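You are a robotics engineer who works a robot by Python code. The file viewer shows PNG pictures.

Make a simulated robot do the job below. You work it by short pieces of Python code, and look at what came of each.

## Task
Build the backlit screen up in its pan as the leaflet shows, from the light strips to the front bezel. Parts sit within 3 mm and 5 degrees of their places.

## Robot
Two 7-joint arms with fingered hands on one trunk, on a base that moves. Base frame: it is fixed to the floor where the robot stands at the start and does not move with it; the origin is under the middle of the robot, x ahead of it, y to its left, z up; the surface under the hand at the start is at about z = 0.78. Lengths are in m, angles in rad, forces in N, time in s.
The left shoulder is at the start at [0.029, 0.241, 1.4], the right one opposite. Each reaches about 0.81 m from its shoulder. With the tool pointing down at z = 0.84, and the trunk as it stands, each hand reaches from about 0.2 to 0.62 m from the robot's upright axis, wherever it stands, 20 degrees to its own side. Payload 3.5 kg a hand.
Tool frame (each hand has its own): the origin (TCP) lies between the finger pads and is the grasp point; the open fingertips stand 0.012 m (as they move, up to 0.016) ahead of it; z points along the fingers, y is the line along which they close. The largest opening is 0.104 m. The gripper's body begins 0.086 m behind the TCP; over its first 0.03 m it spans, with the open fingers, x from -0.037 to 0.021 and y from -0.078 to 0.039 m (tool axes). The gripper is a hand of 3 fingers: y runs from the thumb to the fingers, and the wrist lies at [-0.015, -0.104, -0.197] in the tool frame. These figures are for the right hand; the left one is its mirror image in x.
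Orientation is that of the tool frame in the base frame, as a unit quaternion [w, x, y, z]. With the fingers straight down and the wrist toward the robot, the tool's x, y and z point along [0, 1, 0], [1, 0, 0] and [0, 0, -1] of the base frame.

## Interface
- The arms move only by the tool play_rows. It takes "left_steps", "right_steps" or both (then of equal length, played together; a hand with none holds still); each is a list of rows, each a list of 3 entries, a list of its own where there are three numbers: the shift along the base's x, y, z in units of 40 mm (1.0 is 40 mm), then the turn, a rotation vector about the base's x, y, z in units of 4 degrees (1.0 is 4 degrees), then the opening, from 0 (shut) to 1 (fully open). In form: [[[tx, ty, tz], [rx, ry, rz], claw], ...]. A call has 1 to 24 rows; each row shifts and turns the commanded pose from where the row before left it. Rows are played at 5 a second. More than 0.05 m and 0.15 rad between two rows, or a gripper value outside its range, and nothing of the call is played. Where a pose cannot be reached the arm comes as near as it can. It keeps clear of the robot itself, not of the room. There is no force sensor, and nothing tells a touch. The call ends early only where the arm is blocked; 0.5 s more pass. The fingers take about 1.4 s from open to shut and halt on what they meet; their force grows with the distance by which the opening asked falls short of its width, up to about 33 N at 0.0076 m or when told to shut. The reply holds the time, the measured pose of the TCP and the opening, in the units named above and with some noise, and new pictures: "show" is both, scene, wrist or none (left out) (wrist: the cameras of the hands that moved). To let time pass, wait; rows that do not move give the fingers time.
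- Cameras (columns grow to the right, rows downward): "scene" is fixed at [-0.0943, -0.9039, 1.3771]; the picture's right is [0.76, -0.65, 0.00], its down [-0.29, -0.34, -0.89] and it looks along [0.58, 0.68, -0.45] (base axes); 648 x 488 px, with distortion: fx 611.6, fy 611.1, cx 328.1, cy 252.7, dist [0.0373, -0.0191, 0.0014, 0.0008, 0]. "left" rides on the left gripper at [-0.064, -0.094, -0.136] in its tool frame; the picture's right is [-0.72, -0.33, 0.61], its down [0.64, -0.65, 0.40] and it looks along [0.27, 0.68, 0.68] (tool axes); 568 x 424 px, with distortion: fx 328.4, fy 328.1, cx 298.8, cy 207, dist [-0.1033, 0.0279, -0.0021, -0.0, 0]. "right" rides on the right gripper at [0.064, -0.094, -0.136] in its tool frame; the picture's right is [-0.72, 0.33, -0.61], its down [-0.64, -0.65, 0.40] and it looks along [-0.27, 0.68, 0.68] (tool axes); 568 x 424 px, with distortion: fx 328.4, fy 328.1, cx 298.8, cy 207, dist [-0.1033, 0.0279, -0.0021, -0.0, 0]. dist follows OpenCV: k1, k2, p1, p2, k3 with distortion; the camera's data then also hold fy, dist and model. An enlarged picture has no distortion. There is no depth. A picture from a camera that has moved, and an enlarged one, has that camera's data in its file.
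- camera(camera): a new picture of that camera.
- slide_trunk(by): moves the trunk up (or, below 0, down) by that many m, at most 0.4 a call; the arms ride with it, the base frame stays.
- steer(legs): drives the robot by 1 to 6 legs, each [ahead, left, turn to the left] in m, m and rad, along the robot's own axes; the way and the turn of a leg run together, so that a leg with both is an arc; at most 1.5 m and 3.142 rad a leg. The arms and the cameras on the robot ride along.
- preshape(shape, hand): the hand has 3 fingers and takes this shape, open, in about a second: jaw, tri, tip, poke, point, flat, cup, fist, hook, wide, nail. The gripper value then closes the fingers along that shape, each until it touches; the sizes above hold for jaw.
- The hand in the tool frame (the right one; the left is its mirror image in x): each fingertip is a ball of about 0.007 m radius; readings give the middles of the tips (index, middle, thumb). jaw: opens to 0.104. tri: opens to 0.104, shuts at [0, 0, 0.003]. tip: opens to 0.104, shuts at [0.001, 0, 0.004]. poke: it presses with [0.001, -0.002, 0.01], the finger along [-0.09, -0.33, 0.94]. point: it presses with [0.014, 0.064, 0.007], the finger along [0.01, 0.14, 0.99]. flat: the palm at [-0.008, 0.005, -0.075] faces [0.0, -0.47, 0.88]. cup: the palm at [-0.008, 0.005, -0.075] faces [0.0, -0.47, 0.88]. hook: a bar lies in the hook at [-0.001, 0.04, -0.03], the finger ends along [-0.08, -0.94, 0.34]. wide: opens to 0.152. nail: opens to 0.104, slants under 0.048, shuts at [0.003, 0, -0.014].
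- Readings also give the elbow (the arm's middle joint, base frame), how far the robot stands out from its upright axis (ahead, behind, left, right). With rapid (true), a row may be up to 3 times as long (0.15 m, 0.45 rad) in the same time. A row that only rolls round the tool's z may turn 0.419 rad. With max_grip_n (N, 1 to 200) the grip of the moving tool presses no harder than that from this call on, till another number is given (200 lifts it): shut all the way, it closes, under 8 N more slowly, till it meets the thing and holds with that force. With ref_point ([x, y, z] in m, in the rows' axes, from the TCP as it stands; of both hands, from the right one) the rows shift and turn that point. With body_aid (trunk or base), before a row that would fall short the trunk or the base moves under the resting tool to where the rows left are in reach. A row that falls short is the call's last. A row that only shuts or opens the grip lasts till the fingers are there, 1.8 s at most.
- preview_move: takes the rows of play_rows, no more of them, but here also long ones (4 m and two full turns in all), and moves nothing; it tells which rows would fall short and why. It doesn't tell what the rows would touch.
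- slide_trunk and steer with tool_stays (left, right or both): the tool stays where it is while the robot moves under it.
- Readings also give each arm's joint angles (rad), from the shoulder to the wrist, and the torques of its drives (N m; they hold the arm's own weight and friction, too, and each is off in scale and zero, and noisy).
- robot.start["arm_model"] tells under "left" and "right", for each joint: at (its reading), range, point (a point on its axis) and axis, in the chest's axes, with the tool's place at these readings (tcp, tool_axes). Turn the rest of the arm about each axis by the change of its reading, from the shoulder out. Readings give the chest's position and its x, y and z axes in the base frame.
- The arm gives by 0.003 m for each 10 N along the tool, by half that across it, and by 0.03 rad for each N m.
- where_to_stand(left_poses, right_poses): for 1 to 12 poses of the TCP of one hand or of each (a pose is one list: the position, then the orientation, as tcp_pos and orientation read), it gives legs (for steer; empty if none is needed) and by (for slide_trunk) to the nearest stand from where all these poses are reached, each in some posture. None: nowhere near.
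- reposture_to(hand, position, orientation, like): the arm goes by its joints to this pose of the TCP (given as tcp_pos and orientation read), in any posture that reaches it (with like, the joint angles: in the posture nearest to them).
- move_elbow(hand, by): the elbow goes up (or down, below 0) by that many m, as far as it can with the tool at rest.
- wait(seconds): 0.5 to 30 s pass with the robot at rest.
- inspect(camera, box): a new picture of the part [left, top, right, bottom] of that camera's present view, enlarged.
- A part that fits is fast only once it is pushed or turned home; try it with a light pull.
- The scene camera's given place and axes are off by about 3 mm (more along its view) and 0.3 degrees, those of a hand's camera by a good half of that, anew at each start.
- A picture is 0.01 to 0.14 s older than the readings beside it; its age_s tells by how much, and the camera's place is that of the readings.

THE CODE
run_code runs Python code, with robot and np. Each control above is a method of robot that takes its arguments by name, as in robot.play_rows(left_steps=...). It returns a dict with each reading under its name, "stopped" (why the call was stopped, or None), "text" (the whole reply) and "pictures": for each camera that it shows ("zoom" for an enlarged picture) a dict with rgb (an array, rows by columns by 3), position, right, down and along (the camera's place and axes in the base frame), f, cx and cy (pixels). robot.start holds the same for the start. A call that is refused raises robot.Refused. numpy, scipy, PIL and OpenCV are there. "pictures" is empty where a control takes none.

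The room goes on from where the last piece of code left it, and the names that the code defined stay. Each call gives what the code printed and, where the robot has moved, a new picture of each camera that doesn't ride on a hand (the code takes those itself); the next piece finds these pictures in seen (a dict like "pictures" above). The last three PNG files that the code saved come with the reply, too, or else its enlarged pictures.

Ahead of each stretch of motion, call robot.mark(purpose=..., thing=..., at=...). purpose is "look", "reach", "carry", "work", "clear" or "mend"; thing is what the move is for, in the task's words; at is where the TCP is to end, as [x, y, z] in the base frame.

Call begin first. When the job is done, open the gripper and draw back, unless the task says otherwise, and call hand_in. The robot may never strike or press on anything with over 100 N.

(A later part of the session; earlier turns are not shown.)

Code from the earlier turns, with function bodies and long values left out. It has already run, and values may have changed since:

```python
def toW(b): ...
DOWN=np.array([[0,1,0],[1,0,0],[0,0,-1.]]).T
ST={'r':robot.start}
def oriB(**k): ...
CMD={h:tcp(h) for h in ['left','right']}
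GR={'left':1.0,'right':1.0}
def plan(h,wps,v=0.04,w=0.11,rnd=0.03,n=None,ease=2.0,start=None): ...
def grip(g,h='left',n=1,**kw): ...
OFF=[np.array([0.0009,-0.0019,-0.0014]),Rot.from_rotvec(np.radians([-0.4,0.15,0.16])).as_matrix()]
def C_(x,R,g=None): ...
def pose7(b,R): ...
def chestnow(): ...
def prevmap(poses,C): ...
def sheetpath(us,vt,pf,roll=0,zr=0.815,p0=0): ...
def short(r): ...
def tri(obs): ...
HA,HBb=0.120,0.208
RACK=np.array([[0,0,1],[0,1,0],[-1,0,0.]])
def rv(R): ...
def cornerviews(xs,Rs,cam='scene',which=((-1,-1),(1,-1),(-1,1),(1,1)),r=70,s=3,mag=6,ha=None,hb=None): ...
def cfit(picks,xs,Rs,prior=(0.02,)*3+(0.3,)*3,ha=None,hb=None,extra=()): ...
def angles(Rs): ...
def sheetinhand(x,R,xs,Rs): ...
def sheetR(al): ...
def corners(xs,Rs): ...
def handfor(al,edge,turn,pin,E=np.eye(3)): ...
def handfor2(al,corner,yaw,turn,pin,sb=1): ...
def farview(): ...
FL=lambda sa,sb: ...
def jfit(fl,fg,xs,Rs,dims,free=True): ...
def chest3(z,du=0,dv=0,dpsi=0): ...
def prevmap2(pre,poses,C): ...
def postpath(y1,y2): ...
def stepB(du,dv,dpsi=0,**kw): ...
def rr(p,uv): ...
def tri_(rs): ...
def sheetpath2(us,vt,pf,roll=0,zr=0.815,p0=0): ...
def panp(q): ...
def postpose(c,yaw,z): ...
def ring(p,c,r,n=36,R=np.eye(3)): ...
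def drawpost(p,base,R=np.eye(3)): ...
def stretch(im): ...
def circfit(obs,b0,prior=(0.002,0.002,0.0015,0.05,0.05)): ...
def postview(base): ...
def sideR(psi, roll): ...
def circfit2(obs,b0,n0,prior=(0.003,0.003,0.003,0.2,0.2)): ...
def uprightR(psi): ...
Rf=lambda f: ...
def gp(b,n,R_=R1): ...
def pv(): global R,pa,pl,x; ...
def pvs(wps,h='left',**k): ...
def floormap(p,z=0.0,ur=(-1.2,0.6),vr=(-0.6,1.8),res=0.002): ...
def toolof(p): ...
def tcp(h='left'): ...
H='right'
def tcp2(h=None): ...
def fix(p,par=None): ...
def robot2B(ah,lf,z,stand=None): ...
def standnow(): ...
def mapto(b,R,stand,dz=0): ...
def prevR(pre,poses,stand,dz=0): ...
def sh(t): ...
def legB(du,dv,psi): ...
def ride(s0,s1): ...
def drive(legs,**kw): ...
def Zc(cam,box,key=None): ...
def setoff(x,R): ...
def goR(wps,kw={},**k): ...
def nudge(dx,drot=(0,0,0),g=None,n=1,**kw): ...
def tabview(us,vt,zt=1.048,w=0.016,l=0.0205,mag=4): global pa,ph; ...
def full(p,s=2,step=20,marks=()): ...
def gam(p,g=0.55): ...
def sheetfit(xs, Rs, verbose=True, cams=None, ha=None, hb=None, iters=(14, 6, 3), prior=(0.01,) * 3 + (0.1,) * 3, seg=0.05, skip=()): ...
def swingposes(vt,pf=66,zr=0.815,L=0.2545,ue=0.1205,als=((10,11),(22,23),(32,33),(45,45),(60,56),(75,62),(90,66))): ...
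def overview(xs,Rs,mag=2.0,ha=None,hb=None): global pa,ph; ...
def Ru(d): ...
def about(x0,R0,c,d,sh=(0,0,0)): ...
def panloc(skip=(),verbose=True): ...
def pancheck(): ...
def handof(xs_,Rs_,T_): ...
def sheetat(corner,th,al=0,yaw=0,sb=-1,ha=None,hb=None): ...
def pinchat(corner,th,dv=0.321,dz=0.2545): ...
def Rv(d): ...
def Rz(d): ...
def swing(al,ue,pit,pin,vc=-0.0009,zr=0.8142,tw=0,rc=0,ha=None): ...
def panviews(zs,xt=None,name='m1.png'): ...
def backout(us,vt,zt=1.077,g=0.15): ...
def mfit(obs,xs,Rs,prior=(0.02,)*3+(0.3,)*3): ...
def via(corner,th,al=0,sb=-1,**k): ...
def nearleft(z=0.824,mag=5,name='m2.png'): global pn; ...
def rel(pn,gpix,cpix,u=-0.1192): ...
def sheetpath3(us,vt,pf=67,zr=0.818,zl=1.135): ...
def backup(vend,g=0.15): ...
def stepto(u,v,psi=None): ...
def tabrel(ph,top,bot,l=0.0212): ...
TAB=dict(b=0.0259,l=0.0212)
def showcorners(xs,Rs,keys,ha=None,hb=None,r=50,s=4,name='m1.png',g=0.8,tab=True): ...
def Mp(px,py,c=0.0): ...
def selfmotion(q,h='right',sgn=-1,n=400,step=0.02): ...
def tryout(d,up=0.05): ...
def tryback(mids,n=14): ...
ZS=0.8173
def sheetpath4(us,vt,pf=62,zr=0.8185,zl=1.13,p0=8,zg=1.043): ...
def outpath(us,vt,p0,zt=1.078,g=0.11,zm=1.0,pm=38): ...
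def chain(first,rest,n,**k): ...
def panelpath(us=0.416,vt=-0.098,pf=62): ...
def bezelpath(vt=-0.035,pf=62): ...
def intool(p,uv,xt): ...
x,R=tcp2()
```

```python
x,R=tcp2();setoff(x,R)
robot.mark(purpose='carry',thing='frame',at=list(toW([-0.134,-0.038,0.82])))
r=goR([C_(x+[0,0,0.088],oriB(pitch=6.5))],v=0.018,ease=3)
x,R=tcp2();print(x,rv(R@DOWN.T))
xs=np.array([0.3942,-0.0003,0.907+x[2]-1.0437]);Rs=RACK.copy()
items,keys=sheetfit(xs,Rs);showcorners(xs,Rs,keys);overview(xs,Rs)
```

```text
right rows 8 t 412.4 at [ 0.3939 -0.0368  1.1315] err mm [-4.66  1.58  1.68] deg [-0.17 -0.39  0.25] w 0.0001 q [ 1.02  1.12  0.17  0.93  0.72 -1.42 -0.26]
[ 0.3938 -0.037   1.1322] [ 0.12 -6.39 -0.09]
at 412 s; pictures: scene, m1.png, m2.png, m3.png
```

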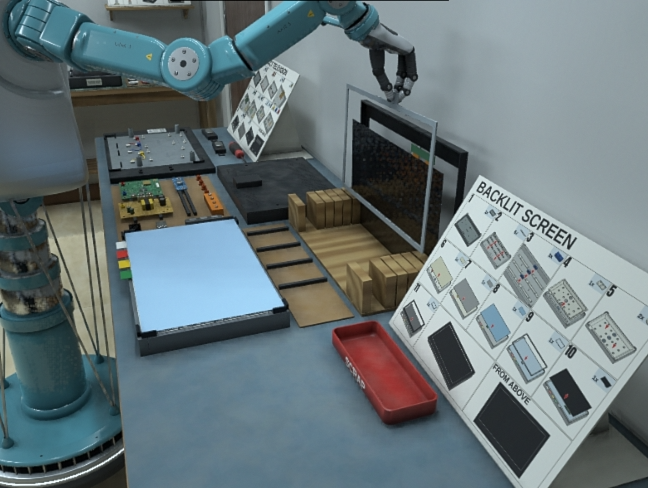

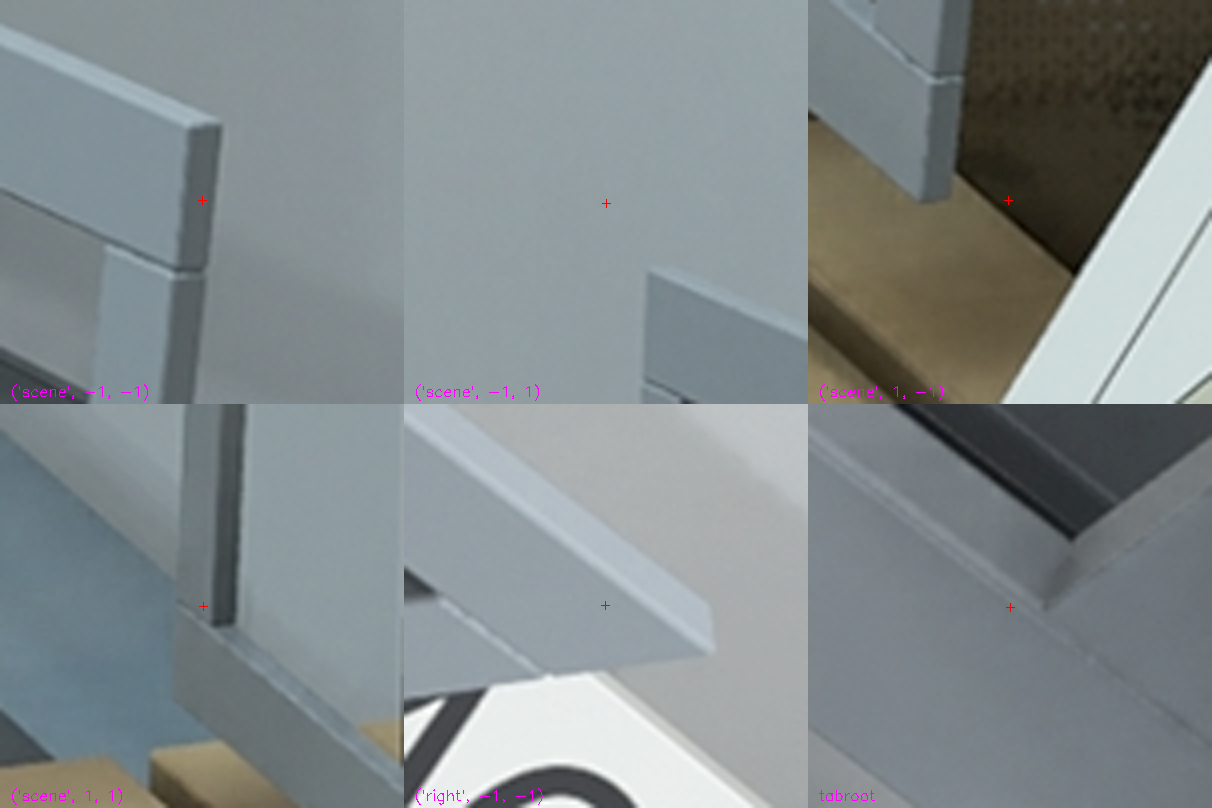

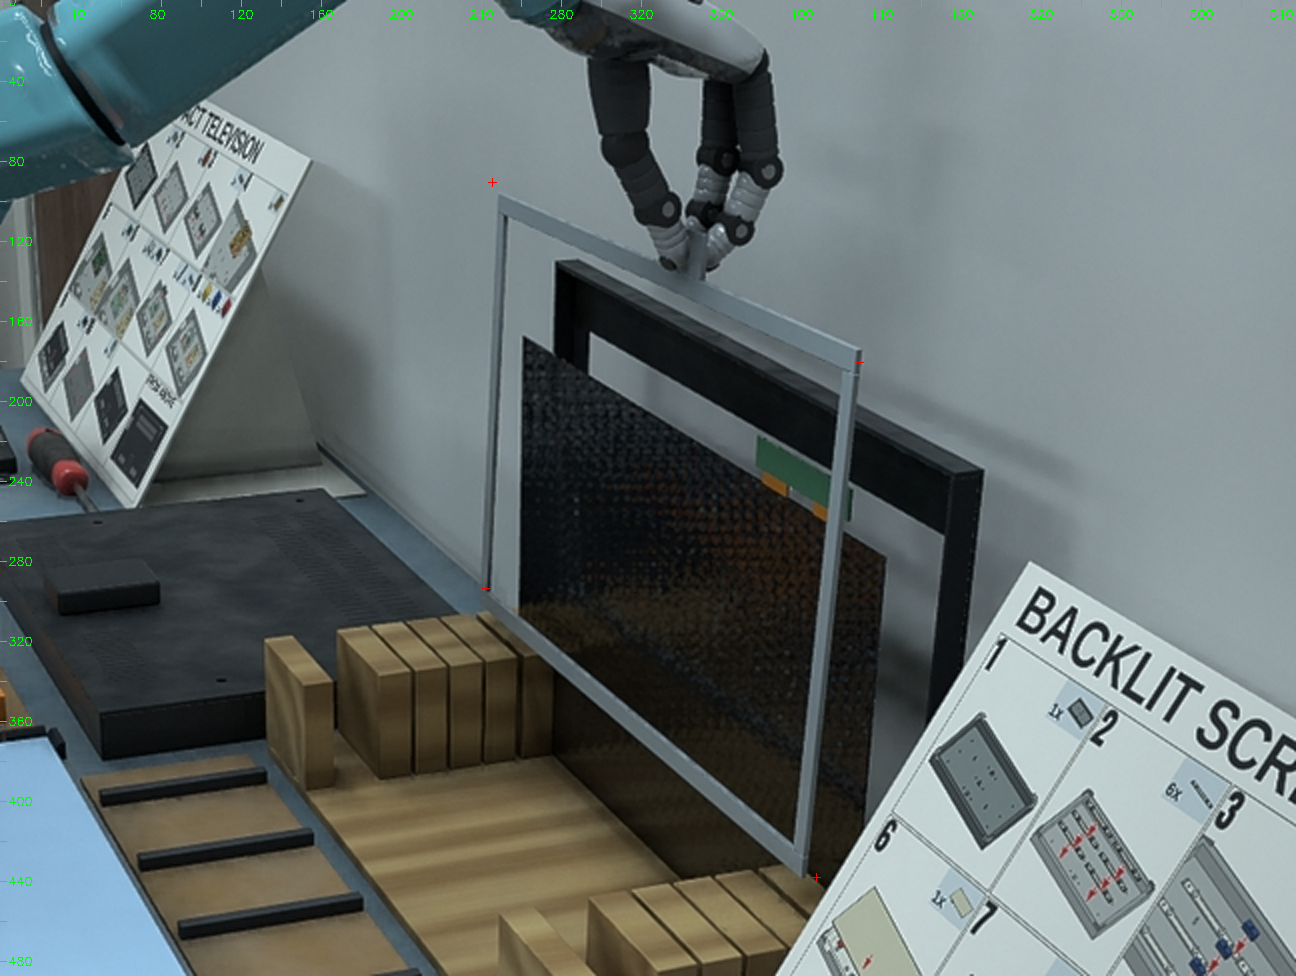

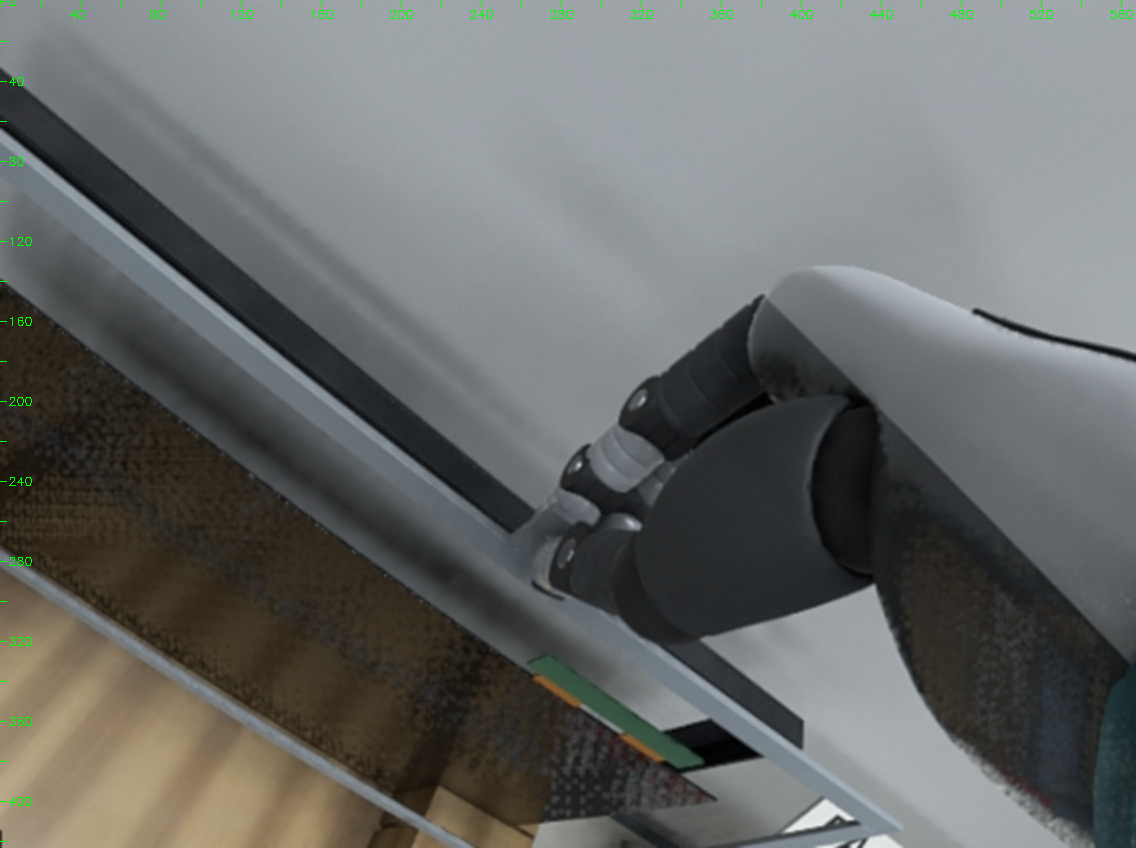

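```python
c=0.0015
xs,Rs,T_=mfit([Mp(189,128,-c),Mp(222,123,c),Mp(647,272,-c),Mp(921,202,-c),Mp(952,198,c),Mp(173,698,-c),Mp(714,652,-c),Mp(709,605,c),Mp(1045,610,-c)],xs,Rs)
```

```text
fit res mm [0.24 0.26 0.18 0.3  0.27 0.05 0.16 0.39 0.36]
sheet [ 0.3913 -0.0049  0.9952] (np.float64(-2.4), array([-1.65, -0.01, -0.84])) pinch in sheet mm [-132.6  -35.9   -2. ] turn in hand [-1.8   8.77 -0.7 ]
(-1, -1) [ 0.3932 -0.2094  1.1211]
(1, -1) [ 0.3832 -0.2162  0.8814]
(-1, 1) [0.3993 0.2064 1.1091]
(1, 1) [0.3893 0.1996 0.8694]
at 412 s; pictures: none, as the robot has not moved
```

```python
print('old pin',globals().get('pin'))
ZS=0.8185
x,R=tcp2();setoff(x,R)
tgt=via([0.1150,-0.2089,0.832],0,al=1.5);print(tgt[0],rv(tgt[1]@DOWN.T))
first=[C_([0.21,x[1],x[2]],R),tgt]
pin=[-0.1326,-0.0365,0]
def fsw(al,uf,pit,dz=0,**k):
    a=np.radians(al);return C_(*swing(al,uf+0.0015*np.cos(a),pit,pin,zr=ZS+0.0015*np.sin(a)+dz,**k))
rest=[fsw(14,0.1145,20),fsw(35,0.117,38),fsw(55,0.119,50),fsw(72,0.12,55),fsw(82,0.1203,58),fsw(90,0.1203,59)]
print(len(plan(H,first,v=0.03,ease=3))-1, chain(first,rest,n=16))
print(ST['r']['right_joint angles'])
```

```text
old pin [-0.1313  0.0112  0.0008]
[ 0.1105 -0.0382  1.0854] [ 1.95 -9.89  0.45]
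13 every row is in reach
[1.025, 1.124, 0.169, 0.93, 0.717, -1.424, -0.262]
at 412 s; pictures: scene
```

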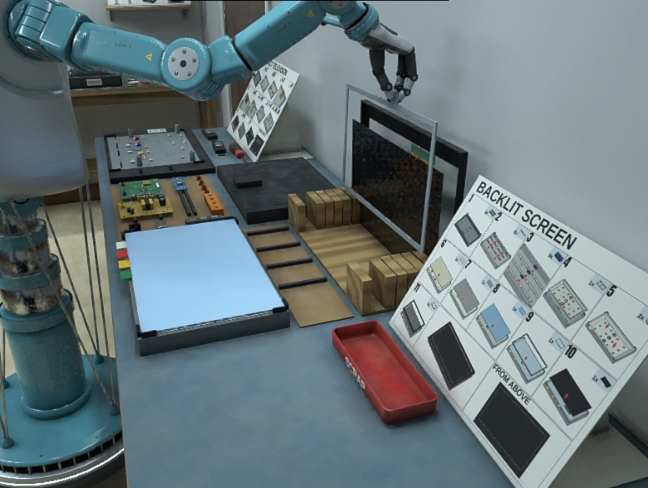

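```python
robot.mark(purpose='carry',thing='frame',at=list(toW(tgt[0]+OFF[0])))
first=[C_([0.33,x[1],x[2]+0.004],R),C_([0.21,x[1],x[2]+0.003],R),tgt]
r=goR(first,v=0.026,ease=3)
x,R=tcp2();Rs=R@T_[1];xs=x+R@T_[0]
items,keys=sheetfit(xs,Rs);showcorners(xs,Rs,keys);corners(xs,Rs)
```

```text
right rows 15 t 415.9 at [ 0.1066 -0.0349  1.0888] err mm [-3.85  3.36  3.4 ] deg [-0.12 -0.42  0.07] w 0.0001 q [-0.3   0.64  1.56  2.15  1.12 -1.81 -0.12]
(-1, -1) [ 0.1088 -0.2074  1.0727]
(1, -1) [ 0.1153 -0.2072  0.8328]
(-1, 1) [0.1102 0.2086 1.0731]
(1, 1) [0.1166 0.2088 0.8332]
at 416 s; pictures: scene, m1.png
```

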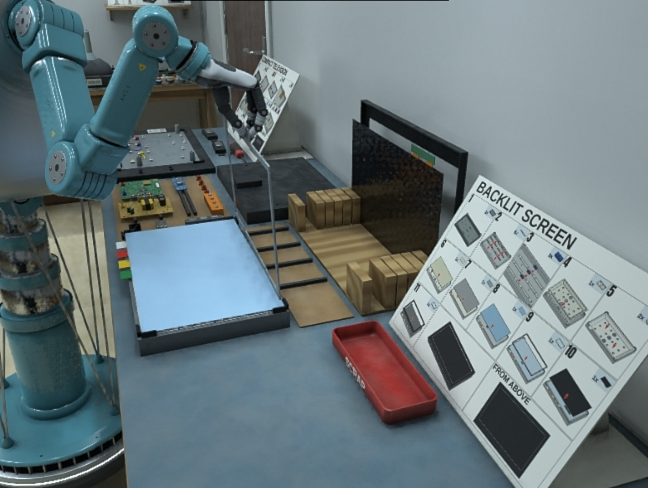

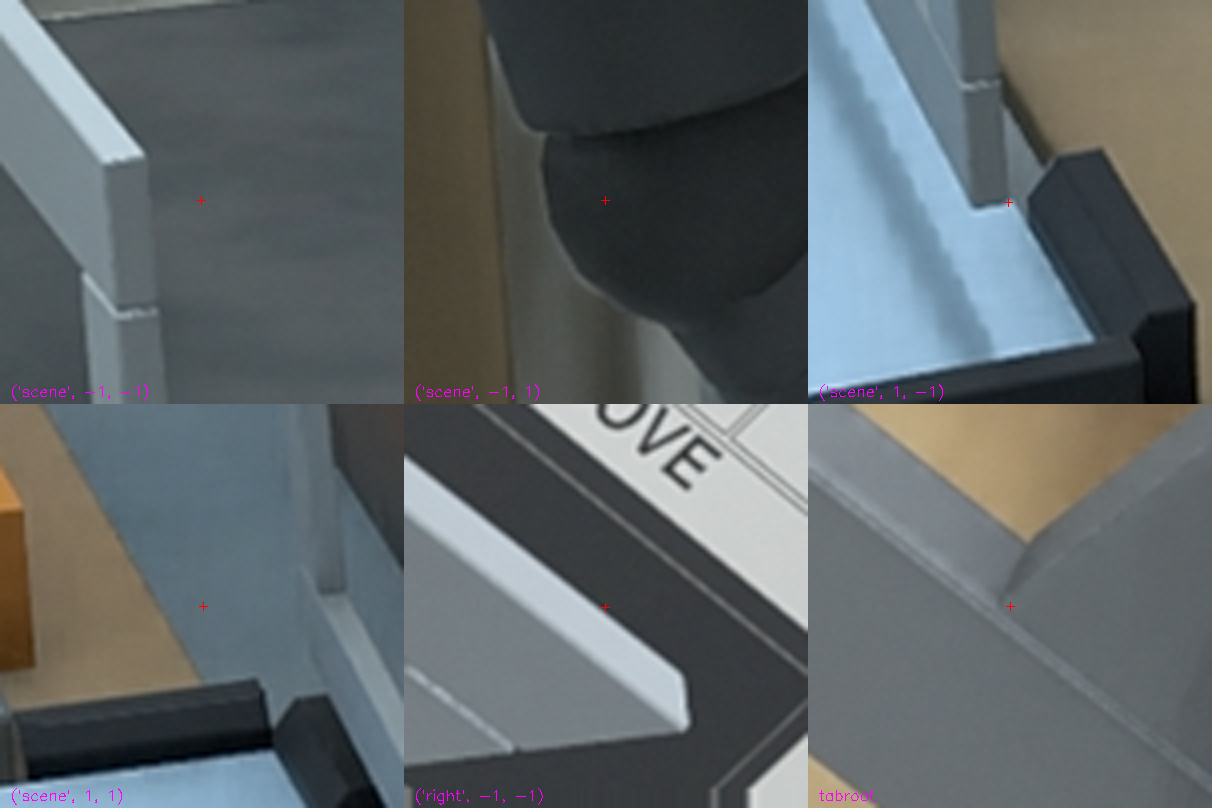

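```python
def Mq(px,py,m):
    o=Mp(px,py);return (o[0],o[1],list(m))
xs,Rs,T_=mfit([Mp(104,164,-c),Mp(146,158,c),Mp(973,209,-c),Mp(1008,203,c),Mq(303,568,[HA-0.010,HBb,-c]),Mp(688,730,-c),Mp(684,675,c),Mp(1000,602,-c)],xs,Rs)
```

```text
fit res mm [0.14 0.21 0.35 0.26 0.2  0.19 0.41 0.78]
sheet [ 0.1156 -0.0023  0.9522] (np.float64(2.01), array([-1.13, -0.02, -2.09])) pinch in sheet mm [-132.7  -35.8   -2.7] turn in hand [-3.19  8.25 -2.46]
(-1, -1) [ 0.1038 -0.2076  1.0762]
(1, -1) [ 0.1122 -0.2126  0.8364]
(-1, 1) [0.119  0.2081 1.068 ]
(1, 1) [0.1274 0.203  0.8282]
at 416 s; pictures: none, as the robot has not moved
```

```python
setoff(x,R)
tgt=via([0.114,-0.2089,0.828],0,al=1.5)
r=goR([tgt],v=0.01,w=0.02,n=4)
x,R=tcp2();Rs=R@T_[1];xs=x+R@T_[0]
items,keys=sheetfit(xs,Rs);showcorners(xs,Rs,keys);corners(xs,Rs)
```

```text
right rows 4 t 417.2 at [ 0.1046 -0.0374  1.0825] err mm [-3.64  2.48  1.91] deg [-0.37 -0.2   0.05] w 0.0001 q [-0.44  0.64  1.58  2.11  1.22 -1.7  -0.11]
(-1, -1) [ 0.1078 -0.2098  1.0675]
(1, -1) [ 0.1131 -0.2108  0.8275]
(-1, 1) [0.1079 0.2062 1.0657]
(1, 1) [0.1132 0.2052 0.8257]
at 417 s; pictures: scene, m1.png
```

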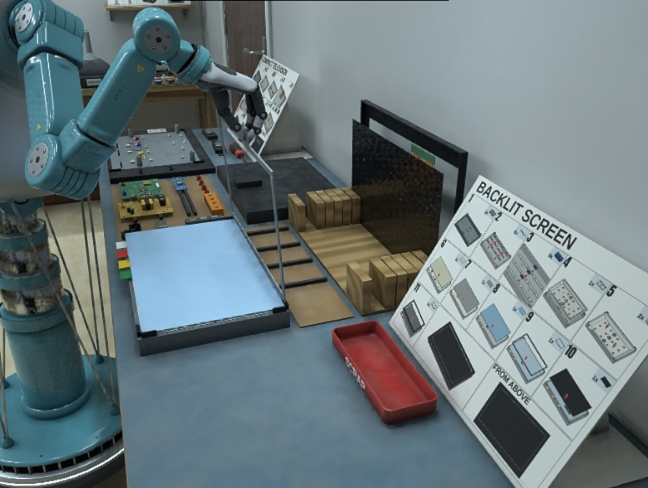

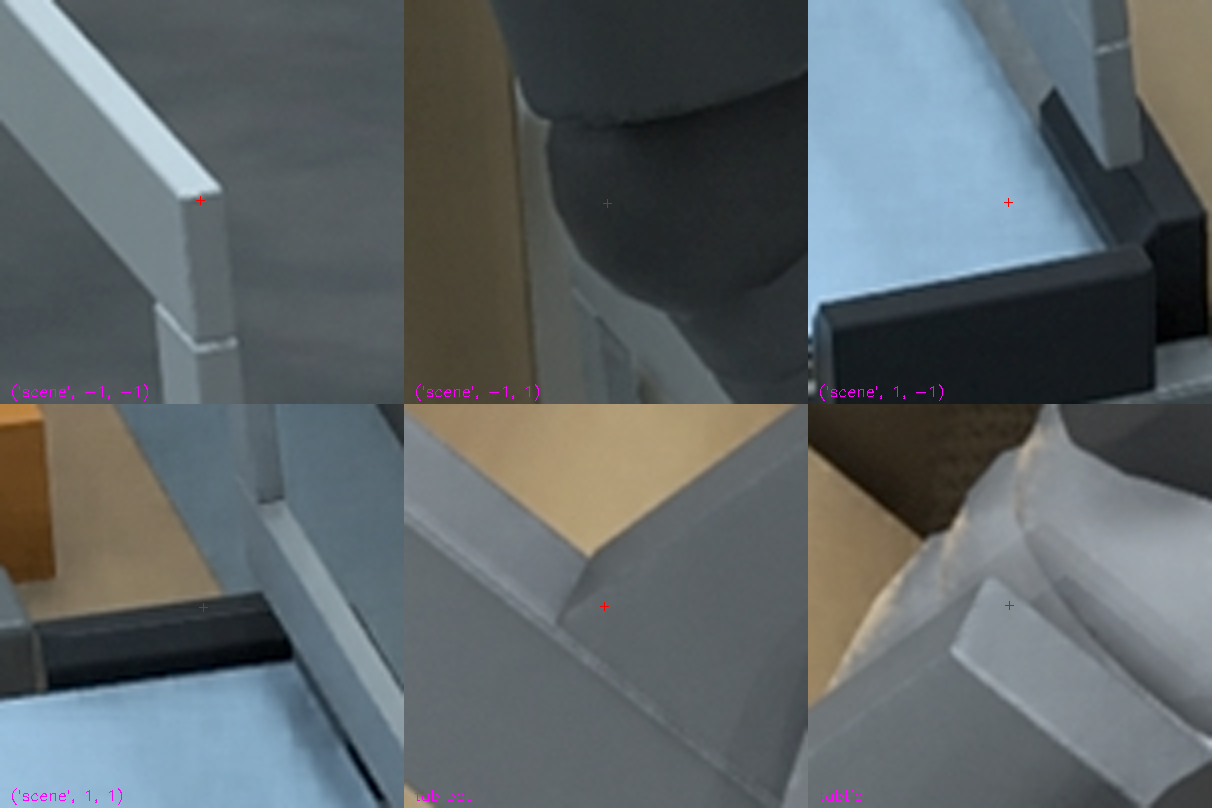

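```python
xs,Rs,T_=mfit([Mp(180,199,-c),Mp(221,192,c),Mq(572,286,[-HA+0.010,HBb,-c]),Mp(1108,168,-c),Mp(1142,162,c),Mq(238,476,[HA-0.010,HBb,-c]),Mp(556,625,-c),Mp(952,650,-c),Mp(989,577,c)],xs,Rs)
overview(xs,Rs)
```

```text
fit res mm [0.21 0.18 0.6  0.31 0.45 0.32 0.19 0.08 0.18]
sheet [ 0.114  -0.0004  0.9477] (np.float64(3.47), array([ 0.08, -0.  ,  0.37])) pinch in sheet mm [-132.   -36.9   -1.3] turn in hand [-2.86  6.05 -2.05]
(-1, -1) [ 0.108  -0.2086  1.0672]
(1, -1) [ 0.1226 -0.2082  0.8277]
(-1, 1) [0.1054 0.2074 1.0678]
(1, 1) [0.1199 0.2078 0.8282]
at 417 s; pictures: m2.png, m3.png
```

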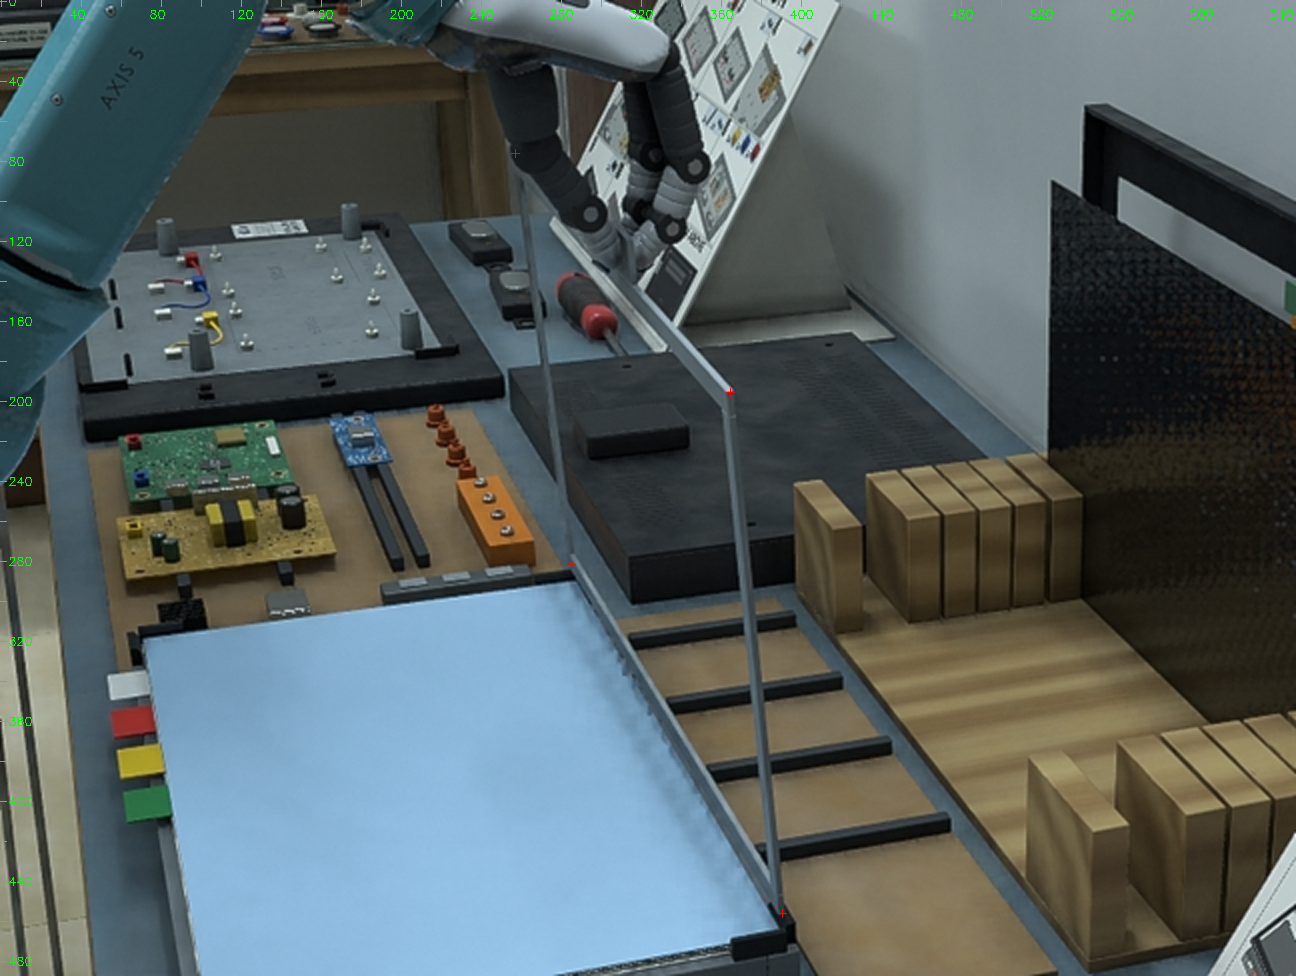

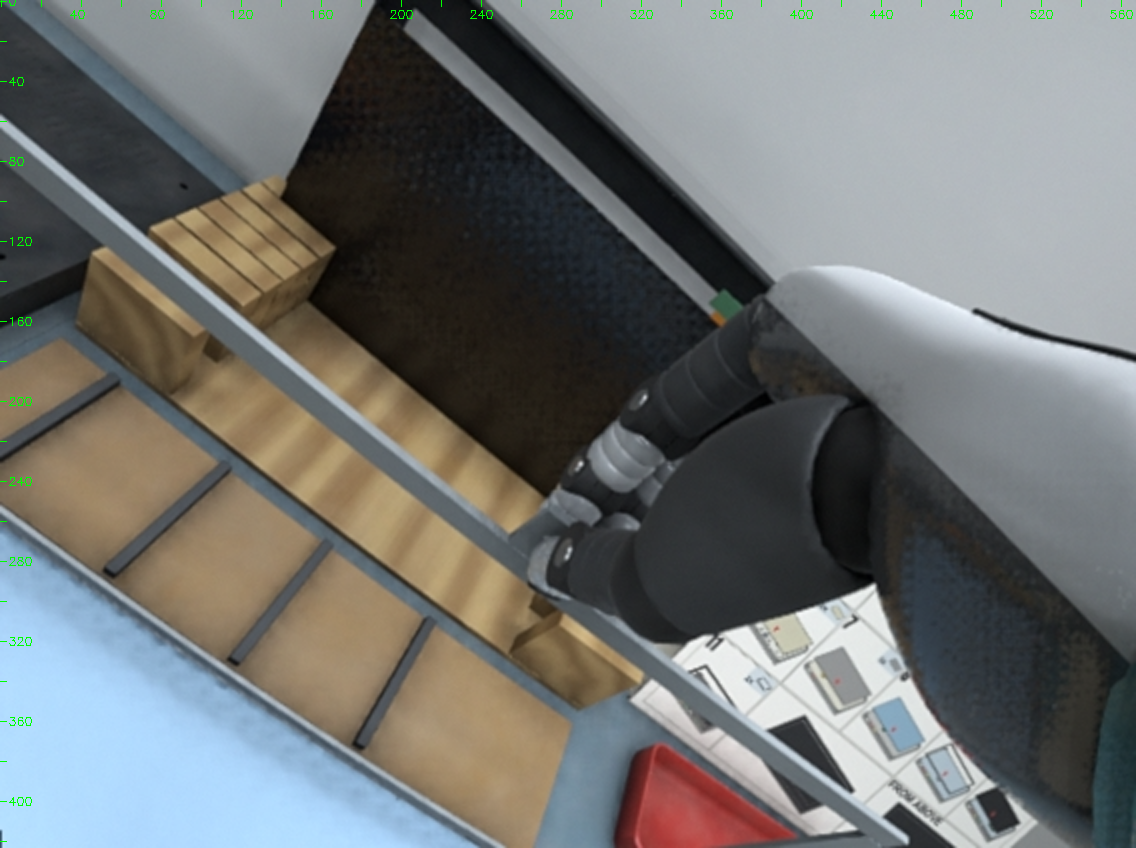

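```python
items,keys=sheetfit(xs,Rs);showcorners(xs,Rs,keys)
```

```text
at 417 s; pictures: m1.png
```

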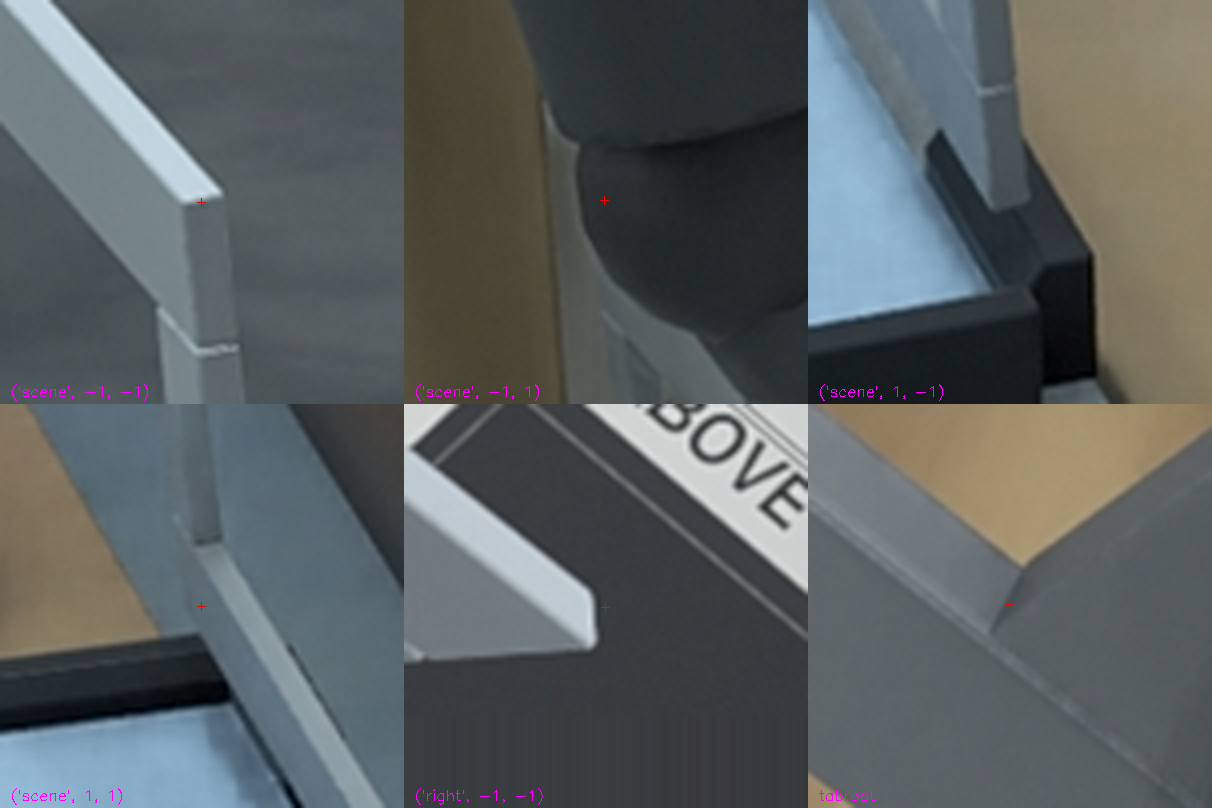

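```python
x,R=tcp2();setoff(x,R)
a1=via([0.1140,-0.2089,0.8262],0,al=3.3);a2=via([0.1140,-0.2089,ZS+0.0002],0,al=3.3)
r=goR([a1,a2],v=0.004,w=0.02,rnd=0.003,n=5)
x,R=tcp2();Rs=R@T_[1];xs=x+R@T_[0]
items,keys=sheetfit(xs,Rs);showcorners(xs,Rs,keys);corners(xs,Rs)
```

```text
right rows 5 t 418.6 at [ 0.0981 -0.0401  1.0742] err mm [-3.46 -0.06  2.74] deg [-0.26 -0.47  0.35] w 0.0001 q [-0.44  0.61  1.59  2.12  1.22 -1.69 -0.13]
(-1, -1) [ 0.1015 -0.2109  1.0589]
(1, -1) [ 0.1165 -0.2104  0.8193]
(-1, 1) [0.0993 0.2051 1.0596]
(1, 1) [0.1142 0.2056 0.8201]
at 419 s; pictures: scene, m1.png
```

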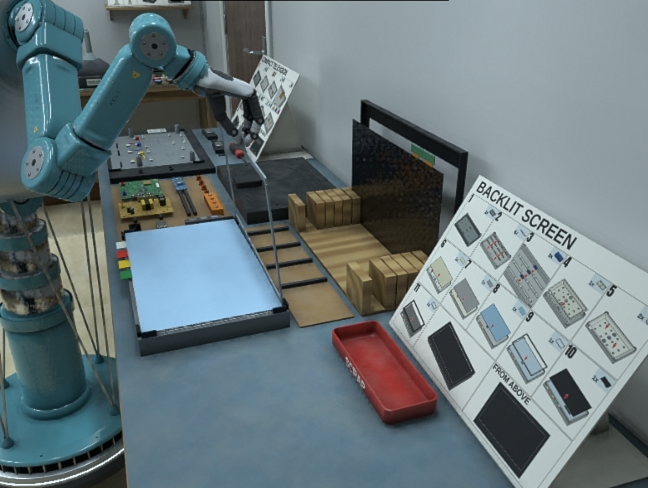

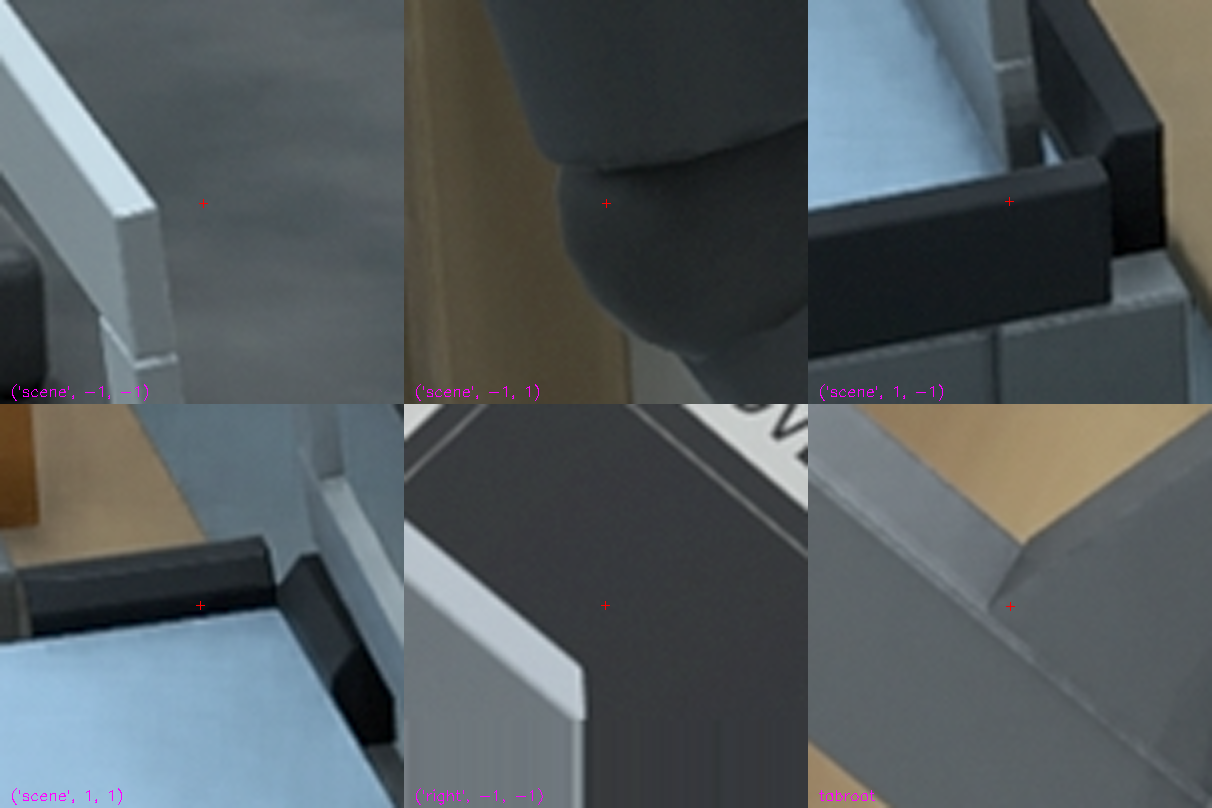

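```python
xs,Rs,T_=mfit([Mp(115,217,-c),Mp(158,208,c),Mq(995,66,[HA-0.010,-HBb,-c]),Mq(1030,62,[HA-0.010,-HBb,c]),Mq(300,450,[HA-0.010,HBb,-c]),Mp(583,719,-c),Mp(583,669,c),Mp(988,610,-c)],xs,Rs)
items,keys=sheetfit(xs,Rs);showcorners(xs,Rs,keys)
tabview(x[0],x[1],zt=x[2]+0.004)
import shutil;shutil.copy('m1.png','m2.png');showcorners(xs,Rs,keys)
```

```text
fit res mm [0.51 0.45 0.29 0.28 0.08 0.41 0.6  0.42]
sheet [ 0.1123 -0.0007  0.9409] (np.float64(5.21), array([ 0.66,  0.01, -1.23])) pinch in sheet mm [-131.2  -38.    -1.1] turn in hand [-2.53  4.37 -3.61]
(-1, -1) [ 0.0969 -0.2098  1.058 ]
(1, -1) [ 0.1187 -0.2075  0.819 ]
(-1, 1) [0.1059 0.2061 1.0628]
(1, 1) [0.1277 0.2084 0.8238]
at 419 s; pictures: m2.png, m1.png
```

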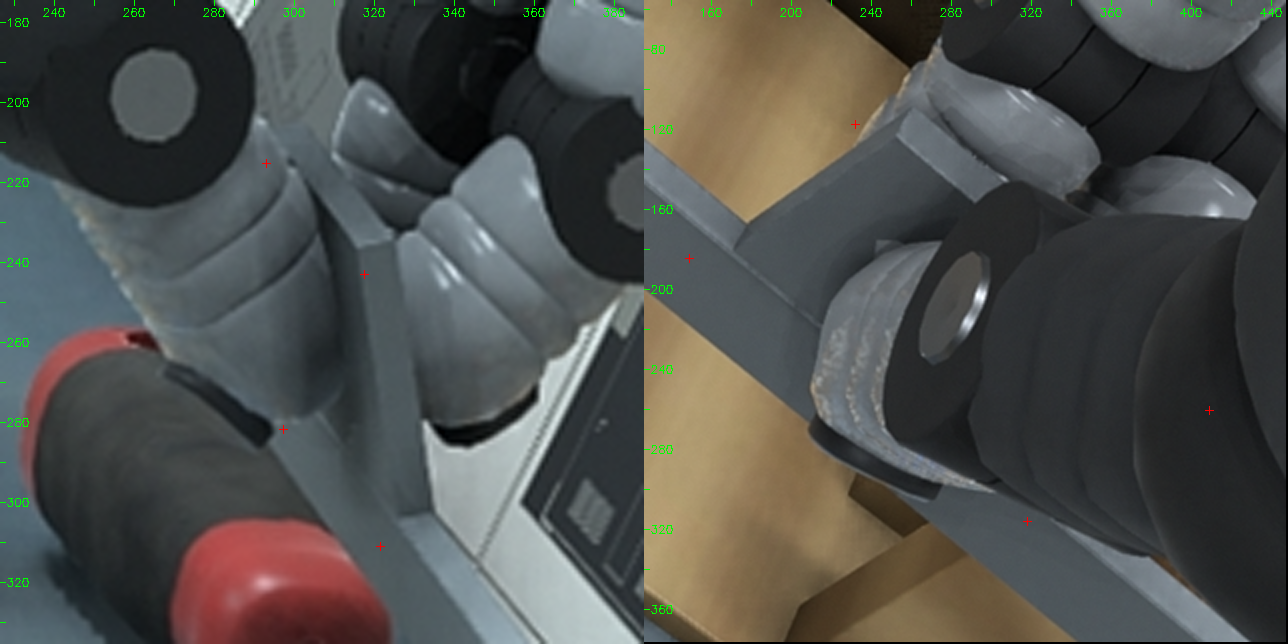

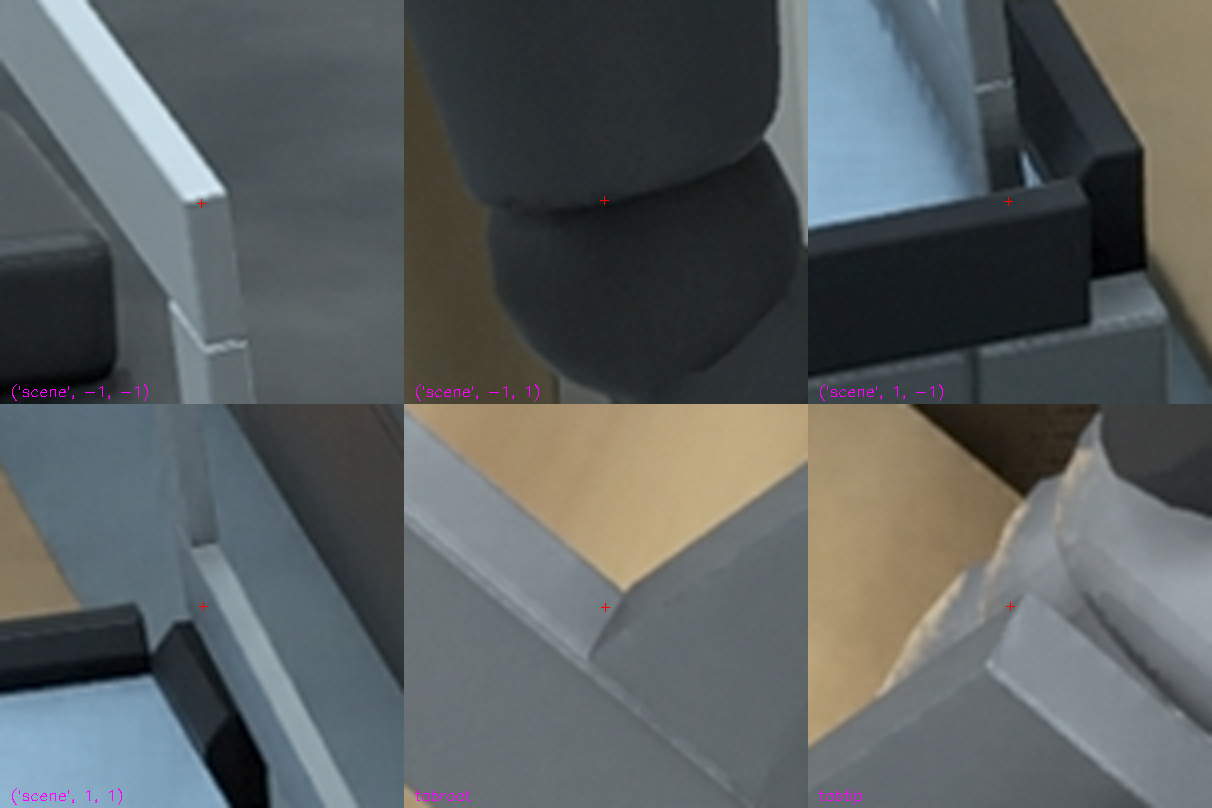

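```python
x,R=tcp2();setoff(x,R)
robot.mark(purpose='mend',thing='frame',at=list(toW(x+[-0.006,0,0])))
cr=np.array([0.1187,-0.2080,0.8192])
a1=via(cr,1.15,al=5.2,yaw=-1.1);a2=via(cr,1.1,al=5.2,yaw=1.0)
print(a1[0]-CMD[H][0],a2[0]-CMD[H][0])
r=goR([a1,a2],v=0.004,w=0.012,rnd=0.001,n=5)
x,R=tcp2();Rs=R@T_[1];xs=x+R@T_[0]
items,keys=sheetfit(xs,Rs);showcorners(xs,Rs,keys);corners(xs,Rs)
```

```text
[-0.0008 -0.0028  0.0016] [-0.0068 -0.0035  0.0014]
right rows 5 t 419.8 at [ 0.0912 -0.0423  1.075 ] err mm [-3.54  1.24  2.15] deg [-0.3  -0.65  0.06] w 0.0001 q [-0.45  0.6   1.61  2.1   1.26 -1.7  -0.18]
(-1, -1) [ 0.0972 -0.2113  1.0578]
(1, -1) [ 0.1197 -0.2065  0.8189]
(-1, 1) [0.0914 0.2046 1.0654]
(1, 1) [0.1138 0.2093 0.8265]
at 420 s; pictures: scene, m1.png
```

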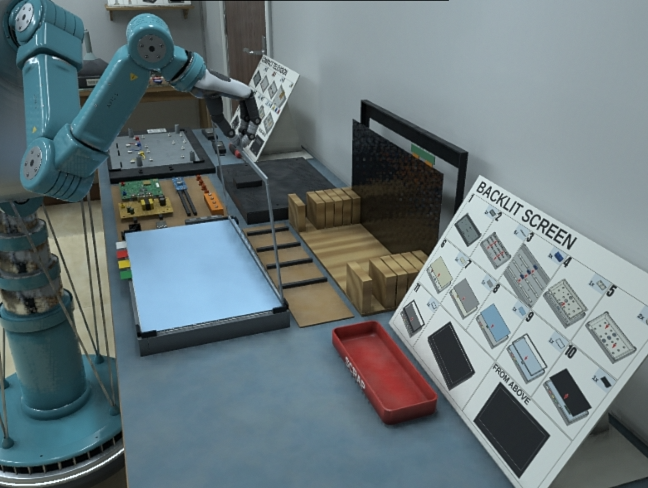

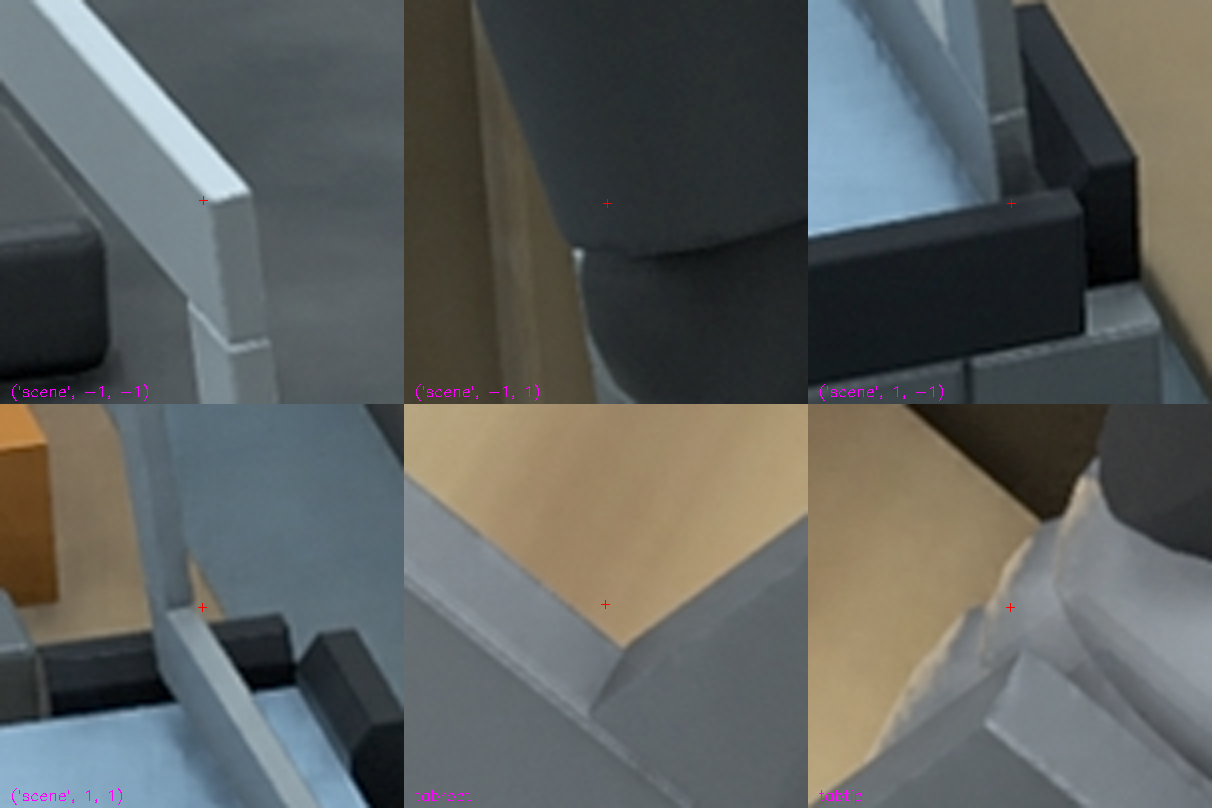

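```python
xs,Rs,T_=mfit([Mp(211,200,-c),Mp(251,193,c),Mq(992,122,[HA-0.010,-HBb,-c]),Mq(1026,113,[HA-0.010,-HBb,c]),Mp(160,670,-c),Mp(591,712,-c),Mp(988,722,-c),Mp(1021,651,c)],xs,Rs)
tabview(x[0],x[1],zt=x[2]+0.004);shutil.copy('m1.png','m2.png')
items,keys=sheetfit(xs,Rs);showcorners(xs,Rs,keys)
```

```text
fit res mm [0.45 0.21 0.23 0.38 0.28 0.05 0.12 0.42]
sheet [ 0.1041 -0.0038  0.9402] (np.float64(5.03), array([ 0.43, -0.01,  1.33])) pinch in sheet mm [-132.6  -36.4   -0.6] turn in hand [-3.07  4.75 -3.02]
(-1, -1) [ 0.0984 -0.2129  1.0582]
(1, -1) [ 0.1194 -0.2106  0.8191]
(-1, 1) [0.0888 0.203  1.0613]
(1, 1) [0.1098 0.2053 0.8223]
at 420 s; pictures: m2.png, m1.png
```

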